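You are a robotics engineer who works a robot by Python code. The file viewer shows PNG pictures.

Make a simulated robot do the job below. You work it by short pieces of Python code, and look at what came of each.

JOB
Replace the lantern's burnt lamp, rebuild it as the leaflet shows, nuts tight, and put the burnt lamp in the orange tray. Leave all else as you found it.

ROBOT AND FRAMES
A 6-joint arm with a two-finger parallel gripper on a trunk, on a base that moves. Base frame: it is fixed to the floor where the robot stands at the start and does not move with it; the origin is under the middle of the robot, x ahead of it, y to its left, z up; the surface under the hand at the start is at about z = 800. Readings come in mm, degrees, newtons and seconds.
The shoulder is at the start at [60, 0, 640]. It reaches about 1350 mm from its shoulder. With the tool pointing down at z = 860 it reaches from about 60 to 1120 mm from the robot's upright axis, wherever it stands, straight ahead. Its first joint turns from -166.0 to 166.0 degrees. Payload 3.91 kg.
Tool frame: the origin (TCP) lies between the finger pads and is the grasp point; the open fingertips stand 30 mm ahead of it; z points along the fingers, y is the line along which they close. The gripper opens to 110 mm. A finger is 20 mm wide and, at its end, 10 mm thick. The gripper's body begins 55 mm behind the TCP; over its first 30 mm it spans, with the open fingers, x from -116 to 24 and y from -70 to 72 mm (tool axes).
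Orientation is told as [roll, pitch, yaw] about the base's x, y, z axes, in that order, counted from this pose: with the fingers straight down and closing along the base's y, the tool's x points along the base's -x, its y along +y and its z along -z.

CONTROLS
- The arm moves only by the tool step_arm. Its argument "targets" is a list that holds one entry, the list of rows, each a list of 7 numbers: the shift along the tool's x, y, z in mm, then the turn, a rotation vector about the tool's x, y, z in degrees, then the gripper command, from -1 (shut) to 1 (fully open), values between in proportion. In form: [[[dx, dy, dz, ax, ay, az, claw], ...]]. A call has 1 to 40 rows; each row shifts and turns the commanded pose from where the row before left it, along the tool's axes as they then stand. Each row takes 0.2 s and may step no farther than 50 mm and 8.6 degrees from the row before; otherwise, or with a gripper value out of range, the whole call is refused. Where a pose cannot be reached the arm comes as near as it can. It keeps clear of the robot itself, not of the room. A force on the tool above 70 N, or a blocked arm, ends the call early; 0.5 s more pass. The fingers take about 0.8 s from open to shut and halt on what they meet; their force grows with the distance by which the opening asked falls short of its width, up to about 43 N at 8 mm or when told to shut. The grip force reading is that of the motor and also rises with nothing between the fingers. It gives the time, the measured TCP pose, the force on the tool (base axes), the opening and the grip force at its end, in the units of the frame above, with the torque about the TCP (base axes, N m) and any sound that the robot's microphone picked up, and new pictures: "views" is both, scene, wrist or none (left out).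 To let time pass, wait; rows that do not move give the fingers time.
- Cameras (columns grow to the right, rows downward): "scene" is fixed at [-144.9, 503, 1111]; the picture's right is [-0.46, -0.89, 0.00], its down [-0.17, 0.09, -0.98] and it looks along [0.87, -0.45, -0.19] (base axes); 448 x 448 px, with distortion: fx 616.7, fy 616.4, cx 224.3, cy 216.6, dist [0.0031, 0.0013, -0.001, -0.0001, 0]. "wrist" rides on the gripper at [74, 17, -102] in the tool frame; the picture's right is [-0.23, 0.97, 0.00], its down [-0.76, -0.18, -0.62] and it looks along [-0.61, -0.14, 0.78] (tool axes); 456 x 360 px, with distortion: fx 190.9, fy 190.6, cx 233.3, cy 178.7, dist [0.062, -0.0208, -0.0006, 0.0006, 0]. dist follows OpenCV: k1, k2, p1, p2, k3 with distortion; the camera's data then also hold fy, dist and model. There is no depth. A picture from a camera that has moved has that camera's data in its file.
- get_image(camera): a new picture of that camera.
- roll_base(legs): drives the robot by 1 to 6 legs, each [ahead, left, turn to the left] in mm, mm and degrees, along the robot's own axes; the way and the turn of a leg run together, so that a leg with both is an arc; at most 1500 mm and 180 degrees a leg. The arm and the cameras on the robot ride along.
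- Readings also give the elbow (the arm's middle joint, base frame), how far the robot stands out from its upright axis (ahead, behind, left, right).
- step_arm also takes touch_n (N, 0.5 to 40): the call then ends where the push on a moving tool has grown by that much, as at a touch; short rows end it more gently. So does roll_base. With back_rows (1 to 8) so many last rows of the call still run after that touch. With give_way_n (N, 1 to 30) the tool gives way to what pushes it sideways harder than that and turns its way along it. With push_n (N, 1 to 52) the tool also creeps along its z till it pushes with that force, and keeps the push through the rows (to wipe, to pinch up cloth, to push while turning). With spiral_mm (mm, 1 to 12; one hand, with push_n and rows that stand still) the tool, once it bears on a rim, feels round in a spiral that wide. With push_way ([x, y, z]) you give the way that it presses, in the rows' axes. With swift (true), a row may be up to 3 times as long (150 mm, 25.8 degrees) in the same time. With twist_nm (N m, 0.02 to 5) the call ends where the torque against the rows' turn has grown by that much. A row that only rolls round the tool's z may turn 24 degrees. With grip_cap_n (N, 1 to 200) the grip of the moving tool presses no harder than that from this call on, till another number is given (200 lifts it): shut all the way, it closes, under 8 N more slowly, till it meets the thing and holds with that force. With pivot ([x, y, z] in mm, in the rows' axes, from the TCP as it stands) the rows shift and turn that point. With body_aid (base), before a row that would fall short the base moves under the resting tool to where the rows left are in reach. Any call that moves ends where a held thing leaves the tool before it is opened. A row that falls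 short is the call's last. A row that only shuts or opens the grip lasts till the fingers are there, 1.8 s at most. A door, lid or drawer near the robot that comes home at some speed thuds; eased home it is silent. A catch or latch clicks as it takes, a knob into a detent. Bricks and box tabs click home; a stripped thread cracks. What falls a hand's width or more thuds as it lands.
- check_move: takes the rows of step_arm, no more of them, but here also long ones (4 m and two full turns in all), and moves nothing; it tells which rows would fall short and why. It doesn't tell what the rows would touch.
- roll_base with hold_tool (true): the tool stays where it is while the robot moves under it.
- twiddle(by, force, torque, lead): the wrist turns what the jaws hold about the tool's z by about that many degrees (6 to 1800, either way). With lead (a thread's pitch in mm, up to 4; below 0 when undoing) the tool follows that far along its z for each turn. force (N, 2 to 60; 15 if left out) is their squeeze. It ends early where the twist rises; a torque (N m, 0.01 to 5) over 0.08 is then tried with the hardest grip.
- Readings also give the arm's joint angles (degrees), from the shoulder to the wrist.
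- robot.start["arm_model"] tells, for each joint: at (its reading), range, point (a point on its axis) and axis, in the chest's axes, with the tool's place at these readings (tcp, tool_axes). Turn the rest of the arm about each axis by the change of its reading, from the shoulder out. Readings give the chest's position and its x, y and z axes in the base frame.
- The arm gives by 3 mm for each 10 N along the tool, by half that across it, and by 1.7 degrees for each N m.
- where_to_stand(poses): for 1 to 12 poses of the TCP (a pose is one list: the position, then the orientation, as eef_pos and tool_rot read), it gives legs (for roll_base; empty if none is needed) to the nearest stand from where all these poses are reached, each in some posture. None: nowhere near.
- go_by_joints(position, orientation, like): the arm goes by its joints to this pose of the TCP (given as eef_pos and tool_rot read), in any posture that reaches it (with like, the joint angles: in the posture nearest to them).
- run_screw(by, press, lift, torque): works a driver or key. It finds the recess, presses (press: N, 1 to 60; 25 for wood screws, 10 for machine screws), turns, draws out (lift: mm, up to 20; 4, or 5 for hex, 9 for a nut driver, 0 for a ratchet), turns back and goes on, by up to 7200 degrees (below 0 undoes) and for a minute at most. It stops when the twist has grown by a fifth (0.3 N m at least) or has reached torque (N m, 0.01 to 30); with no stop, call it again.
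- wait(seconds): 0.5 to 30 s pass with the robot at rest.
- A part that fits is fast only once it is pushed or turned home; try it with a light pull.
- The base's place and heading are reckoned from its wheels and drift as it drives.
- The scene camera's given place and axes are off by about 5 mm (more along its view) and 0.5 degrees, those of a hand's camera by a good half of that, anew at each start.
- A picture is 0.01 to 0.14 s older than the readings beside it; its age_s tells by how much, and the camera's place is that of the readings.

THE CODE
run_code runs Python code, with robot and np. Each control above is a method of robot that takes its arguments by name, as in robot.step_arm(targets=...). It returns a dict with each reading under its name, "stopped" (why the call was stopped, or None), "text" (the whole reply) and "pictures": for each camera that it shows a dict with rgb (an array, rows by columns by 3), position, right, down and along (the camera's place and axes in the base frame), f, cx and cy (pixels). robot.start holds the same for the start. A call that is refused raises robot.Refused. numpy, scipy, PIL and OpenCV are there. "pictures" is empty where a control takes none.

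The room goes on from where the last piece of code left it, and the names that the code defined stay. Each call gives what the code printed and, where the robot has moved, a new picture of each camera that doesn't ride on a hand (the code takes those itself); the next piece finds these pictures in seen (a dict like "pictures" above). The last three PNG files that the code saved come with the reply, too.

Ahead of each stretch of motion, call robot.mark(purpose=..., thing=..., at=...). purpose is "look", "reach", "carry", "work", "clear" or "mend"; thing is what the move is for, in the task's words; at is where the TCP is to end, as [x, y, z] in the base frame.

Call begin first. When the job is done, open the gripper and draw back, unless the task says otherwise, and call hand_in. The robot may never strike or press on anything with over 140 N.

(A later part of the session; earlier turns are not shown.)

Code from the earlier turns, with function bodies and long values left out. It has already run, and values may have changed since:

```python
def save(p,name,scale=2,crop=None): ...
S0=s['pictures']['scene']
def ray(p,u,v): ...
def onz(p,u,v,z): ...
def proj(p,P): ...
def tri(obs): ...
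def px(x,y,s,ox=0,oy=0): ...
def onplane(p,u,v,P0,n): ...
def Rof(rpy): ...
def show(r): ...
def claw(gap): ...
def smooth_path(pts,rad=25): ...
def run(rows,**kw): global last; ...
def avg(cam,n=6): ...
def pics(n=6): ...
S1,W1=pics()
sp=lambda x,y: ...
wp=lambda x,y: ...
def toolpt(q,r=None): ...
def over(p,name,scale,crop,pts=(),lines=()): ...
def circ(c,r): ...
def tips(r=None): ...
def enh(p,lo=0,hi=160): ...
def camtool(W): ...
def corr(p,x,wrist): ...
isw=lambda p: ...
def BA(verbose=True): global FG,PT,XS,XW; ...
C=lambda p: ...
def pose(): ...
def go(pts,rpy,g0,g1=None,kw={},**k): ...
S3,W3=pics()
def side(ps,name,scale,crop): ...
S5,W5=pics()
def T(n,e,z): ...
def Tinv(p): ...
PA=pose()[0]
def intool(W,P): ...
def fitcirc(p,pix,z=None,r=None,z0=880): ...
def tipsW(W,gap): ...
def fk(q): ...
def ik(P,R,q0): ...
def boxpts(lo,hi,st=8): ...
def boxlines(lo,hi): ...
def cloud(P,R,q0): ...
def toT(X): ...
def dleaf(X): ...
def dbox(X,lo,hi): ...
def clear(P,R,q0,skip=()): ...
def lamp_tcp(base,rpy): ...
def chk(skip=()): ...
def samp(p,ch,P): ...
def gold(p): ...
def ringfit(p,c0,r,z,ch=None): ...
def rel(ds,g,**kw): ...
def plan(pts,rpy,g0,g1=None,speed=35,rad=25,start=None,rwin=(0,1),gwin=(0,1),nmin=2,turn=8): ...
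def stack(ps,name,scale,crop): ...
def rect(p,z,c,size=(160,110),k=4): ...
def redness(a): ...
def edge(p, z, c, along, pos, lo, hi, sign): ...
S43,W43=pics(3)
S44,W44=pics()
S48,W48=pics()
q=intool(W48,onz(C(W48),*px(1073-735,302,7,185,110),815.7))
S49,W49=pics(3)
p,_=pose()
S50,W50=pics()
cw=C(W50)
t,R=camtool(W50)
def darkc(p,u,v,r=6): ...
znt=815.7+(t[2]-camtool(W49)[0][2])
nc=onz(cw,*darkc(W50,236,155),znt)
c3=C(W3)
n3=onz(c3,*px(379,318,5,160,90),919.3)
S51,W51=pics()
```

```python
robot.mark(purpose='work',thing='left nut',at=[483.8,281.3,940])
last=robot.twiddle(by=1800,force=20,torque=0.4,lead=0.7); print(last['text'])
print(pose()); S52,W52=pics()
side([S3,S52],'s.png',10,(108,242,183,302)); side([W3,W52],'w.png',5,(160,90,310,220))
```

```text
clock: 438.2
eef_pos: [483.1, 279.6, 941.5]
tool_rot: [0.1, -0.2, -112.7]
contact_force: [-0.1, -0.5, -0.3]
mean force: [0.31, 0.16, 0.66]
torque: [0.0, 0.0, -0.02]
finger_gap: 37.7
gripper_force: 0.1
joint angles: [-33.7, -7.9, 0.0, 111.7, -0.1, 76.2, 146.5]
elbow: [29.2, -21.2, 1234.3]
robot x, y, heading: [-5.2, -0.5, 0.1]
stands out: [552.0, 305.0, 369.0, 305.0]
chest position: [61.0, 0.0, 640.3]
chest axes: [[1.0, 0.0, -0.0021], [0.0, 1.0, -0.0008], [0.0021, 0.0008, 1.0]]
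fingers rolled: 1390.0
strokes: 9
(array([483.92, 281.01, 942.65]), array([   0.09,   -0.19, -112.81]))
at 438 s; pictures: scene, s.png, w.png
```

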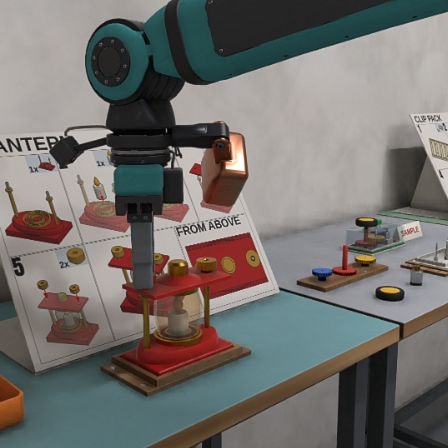

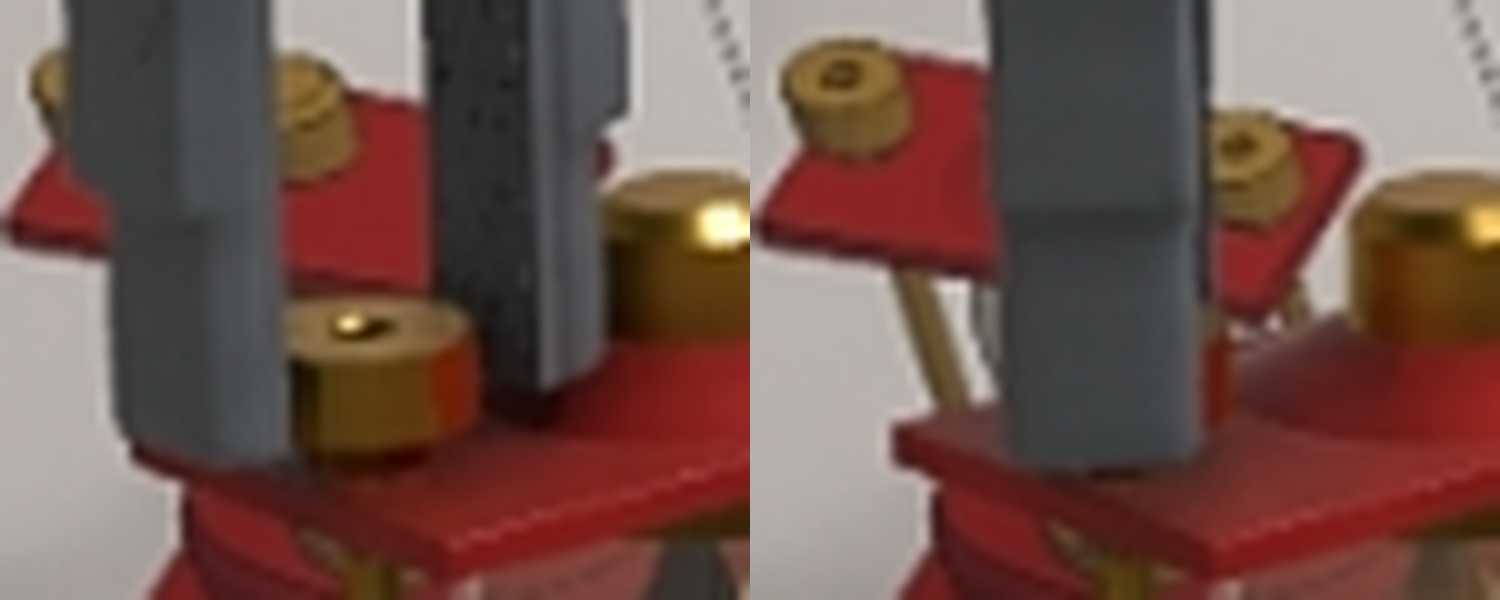

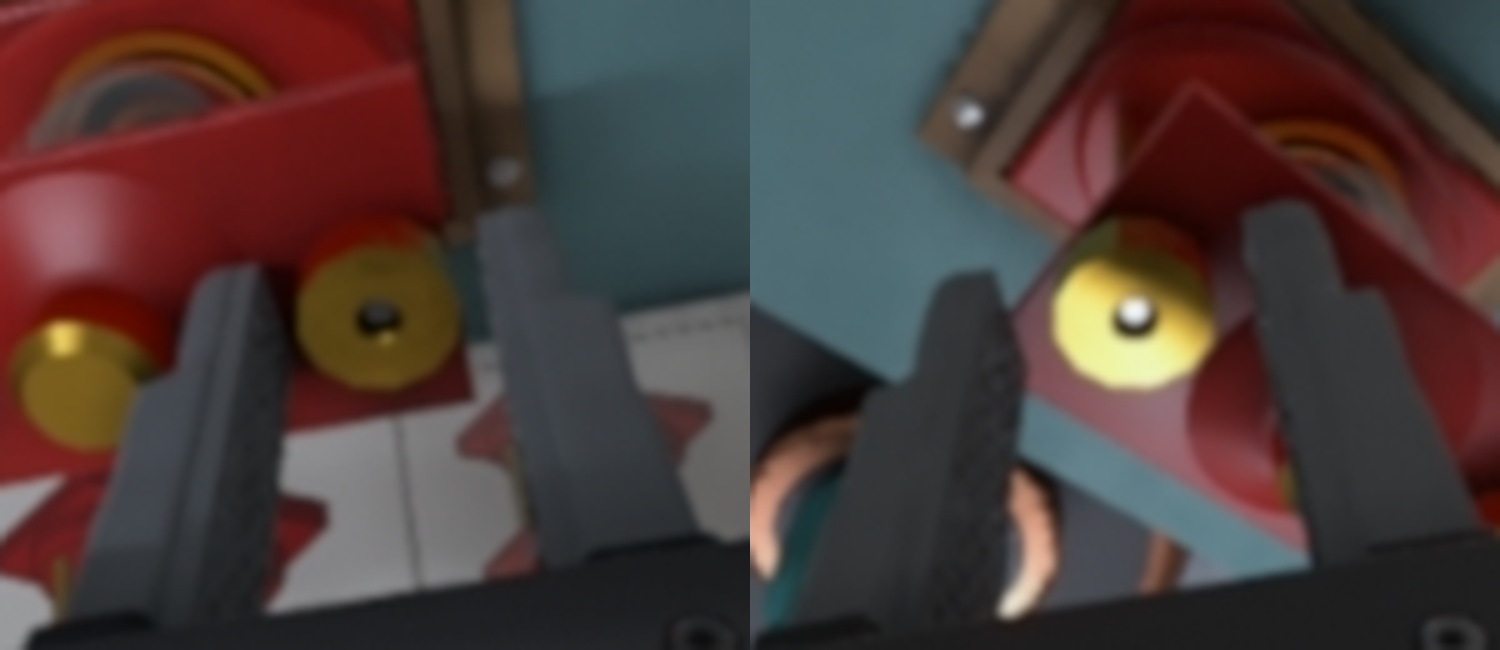

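```python
go([(483.9,281.2,941.8)],(0,0,7.2),claw(37.7),turn=22,kw=dict(swift=True))
last=robot.twiddle(by=540,force=20,torque=0.4,lead=0.9); print(last['text'])
print(pose()); S53,W53=pics()
side([S3,S53],'s.png',10,(108,242,183,302)); side([W3,W53],'w.png',5,(160,90,310,220))
```

```text
t 440.4 pos [483.6, 281.5, 940.5] rot [0.1, -0.1, 7.5] F [-0.2, -0.3, -0.4] T [0.01, 0.0, -0.02] gap 37.7 gf 0.0 stop None
clock: 456.7
eef_pos: [484.1, 281.4, 939.2]
tool_rot: [0.0, 0.3, 43.6]
contact_force: [0.0, 0.3, -0.3]
mean force: [0.04, 0.05, -0.4]
torque: [-0.02, 0.04, 0.01]
finger_gap: 37.2
gripper_force: 0.0
joint angles: [-33.5, -7.9, 0.0, 111.8, -0.1, 76.1, -10.1]
elbow: [32.2, -19.9, 1234.0]
robot x, y, heading: [-5.2, -0.5, 0.1]
stands out: [574.0, 305.0, 417.0, 305.0]
chest position: [61.1, 0.0, 640.3]
chest axes: [[1.0, 0.0, -0.0021], [0.0, 1.0, -0.0008], [0.0021, 0.0008, 1.0]]
fingers rolled: 144.0
strokes: 4
stopped: the twist at the wrist rose to the torque asked for
(array([484.59, 282.16, 940.39]), array([ 0.03,  0.31, 43.56]))
at 457 s; pictures: scene, s.png, w.png
```

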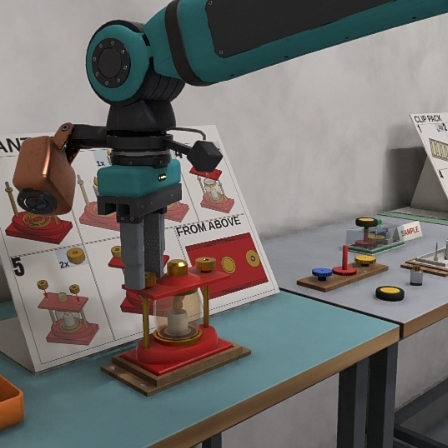

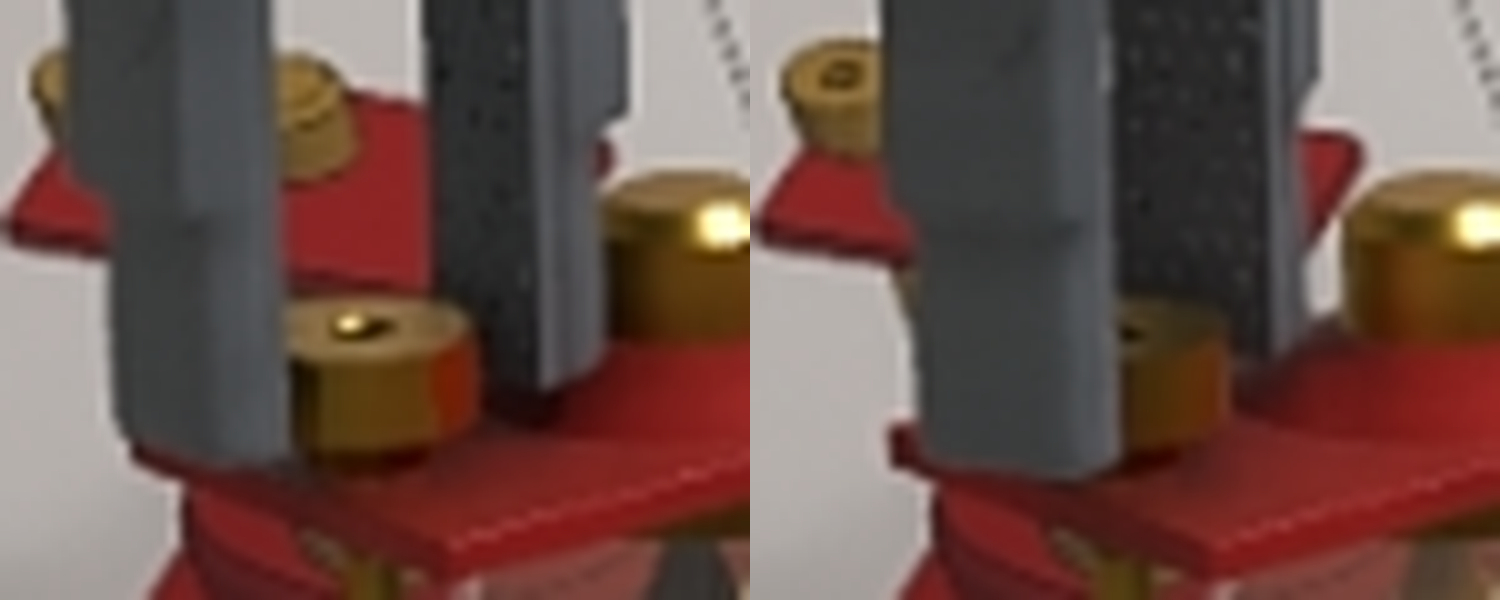

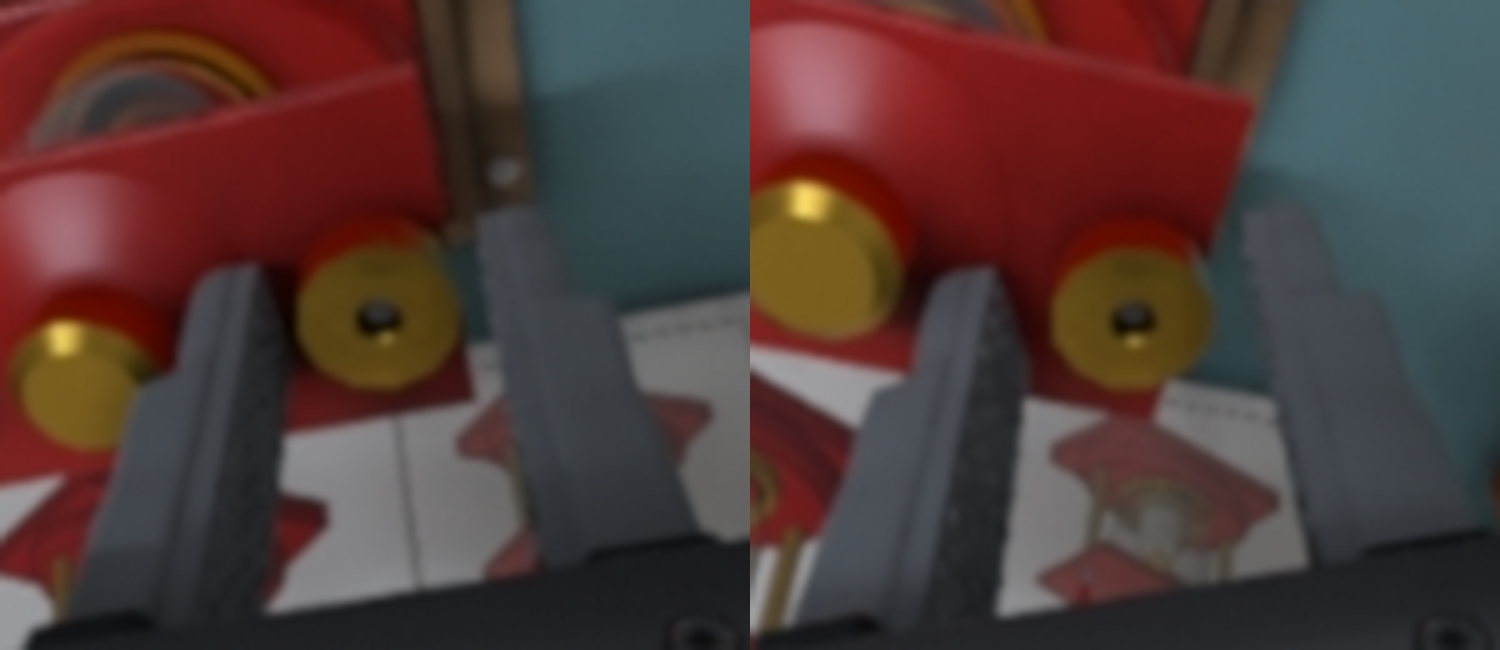

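```python
p,_=pose()
robot.mark(purpose='clear',thing='lantern',at=[420,290,1070])
go([(p[0],p[1],1010),(420,290,1070)],(0,0,20),claw(37.2),1,rad=[35],speed=30,rwin=(.25,1),gwin=(.3,1))
S54,W54=pics()
side([S1,S54],'s.png',5,(100,245,260,400)); save(W54,'w.png',3); side([S0,S54],'t.png',1.7,(0,100,448,448))
```

```text
t 458.6 pos [418.5, 287.1, 1069.9] rot [-0.1, -0.2, 20.0] F [-0.4, 0.3, -0.6] T [-0.01, 0.01, 0.0] gap 110.0 gf 0.0 stop None
at 459 s; pictures: scene, s.png, w.png, t.png
```

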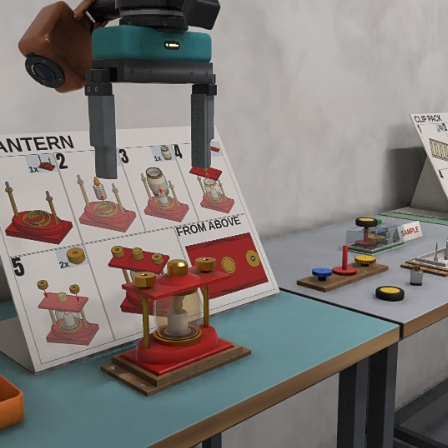

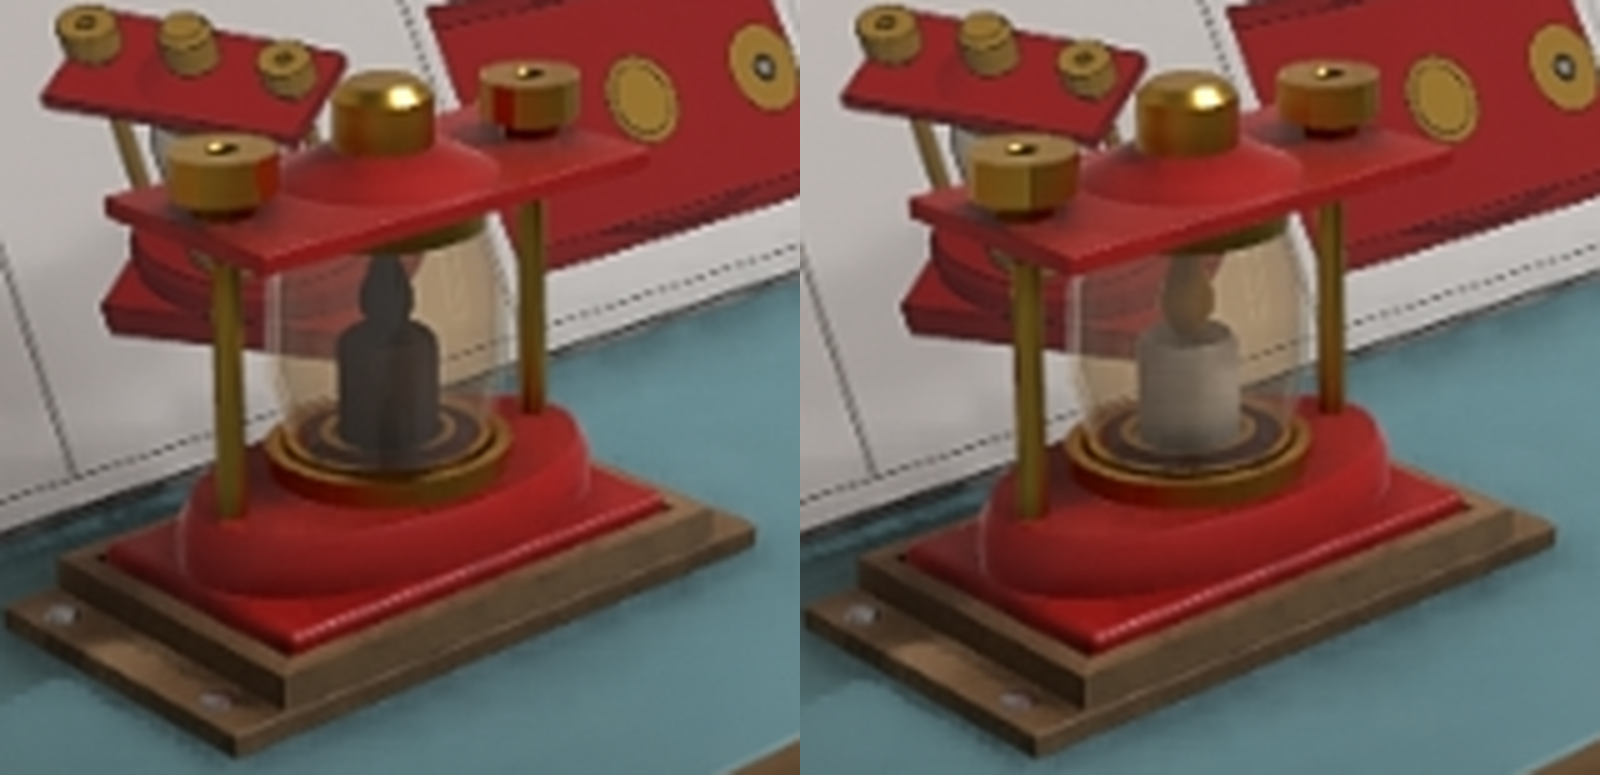

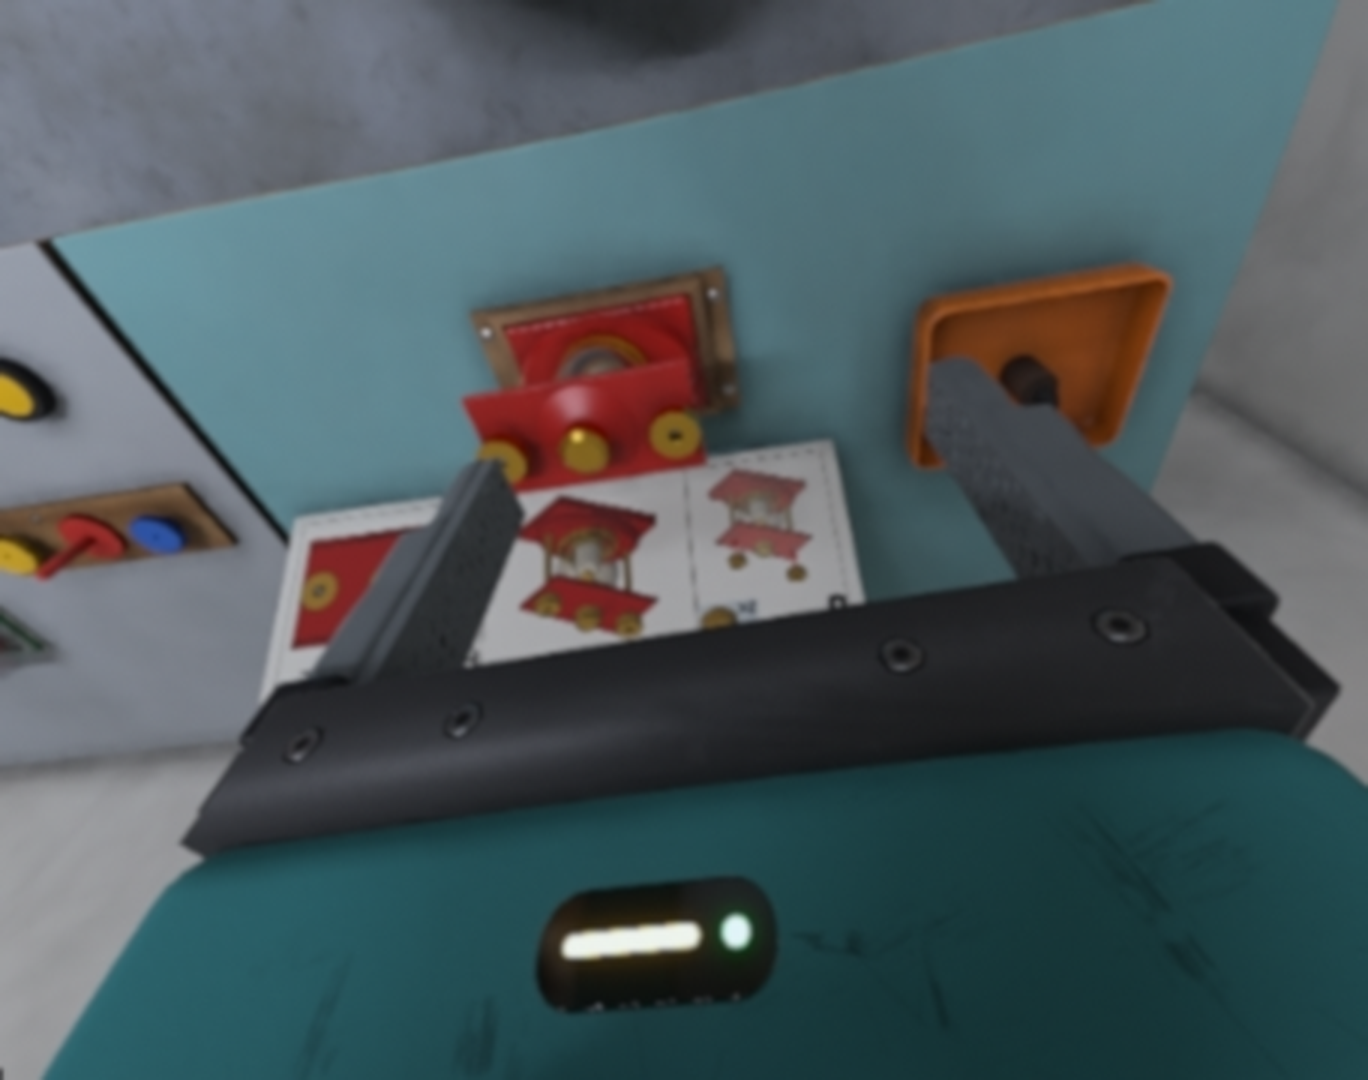

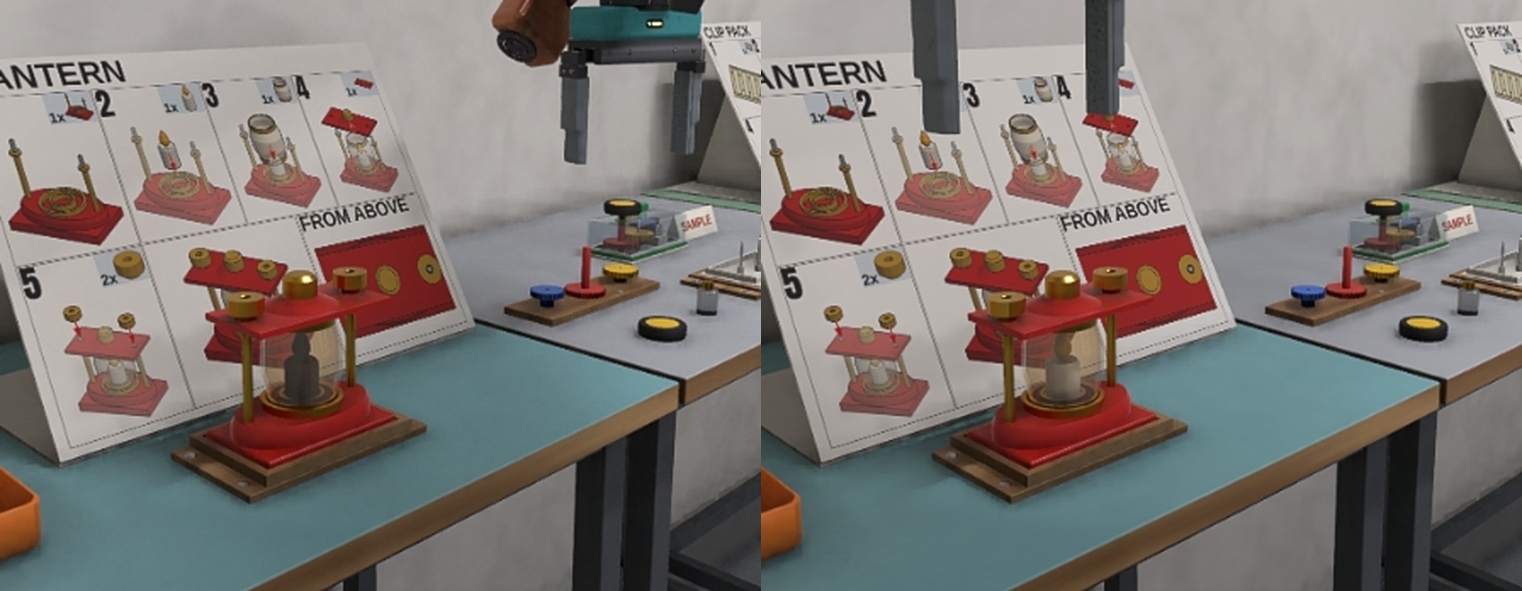

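Request:
hand_in()

```text
Handed in.
```

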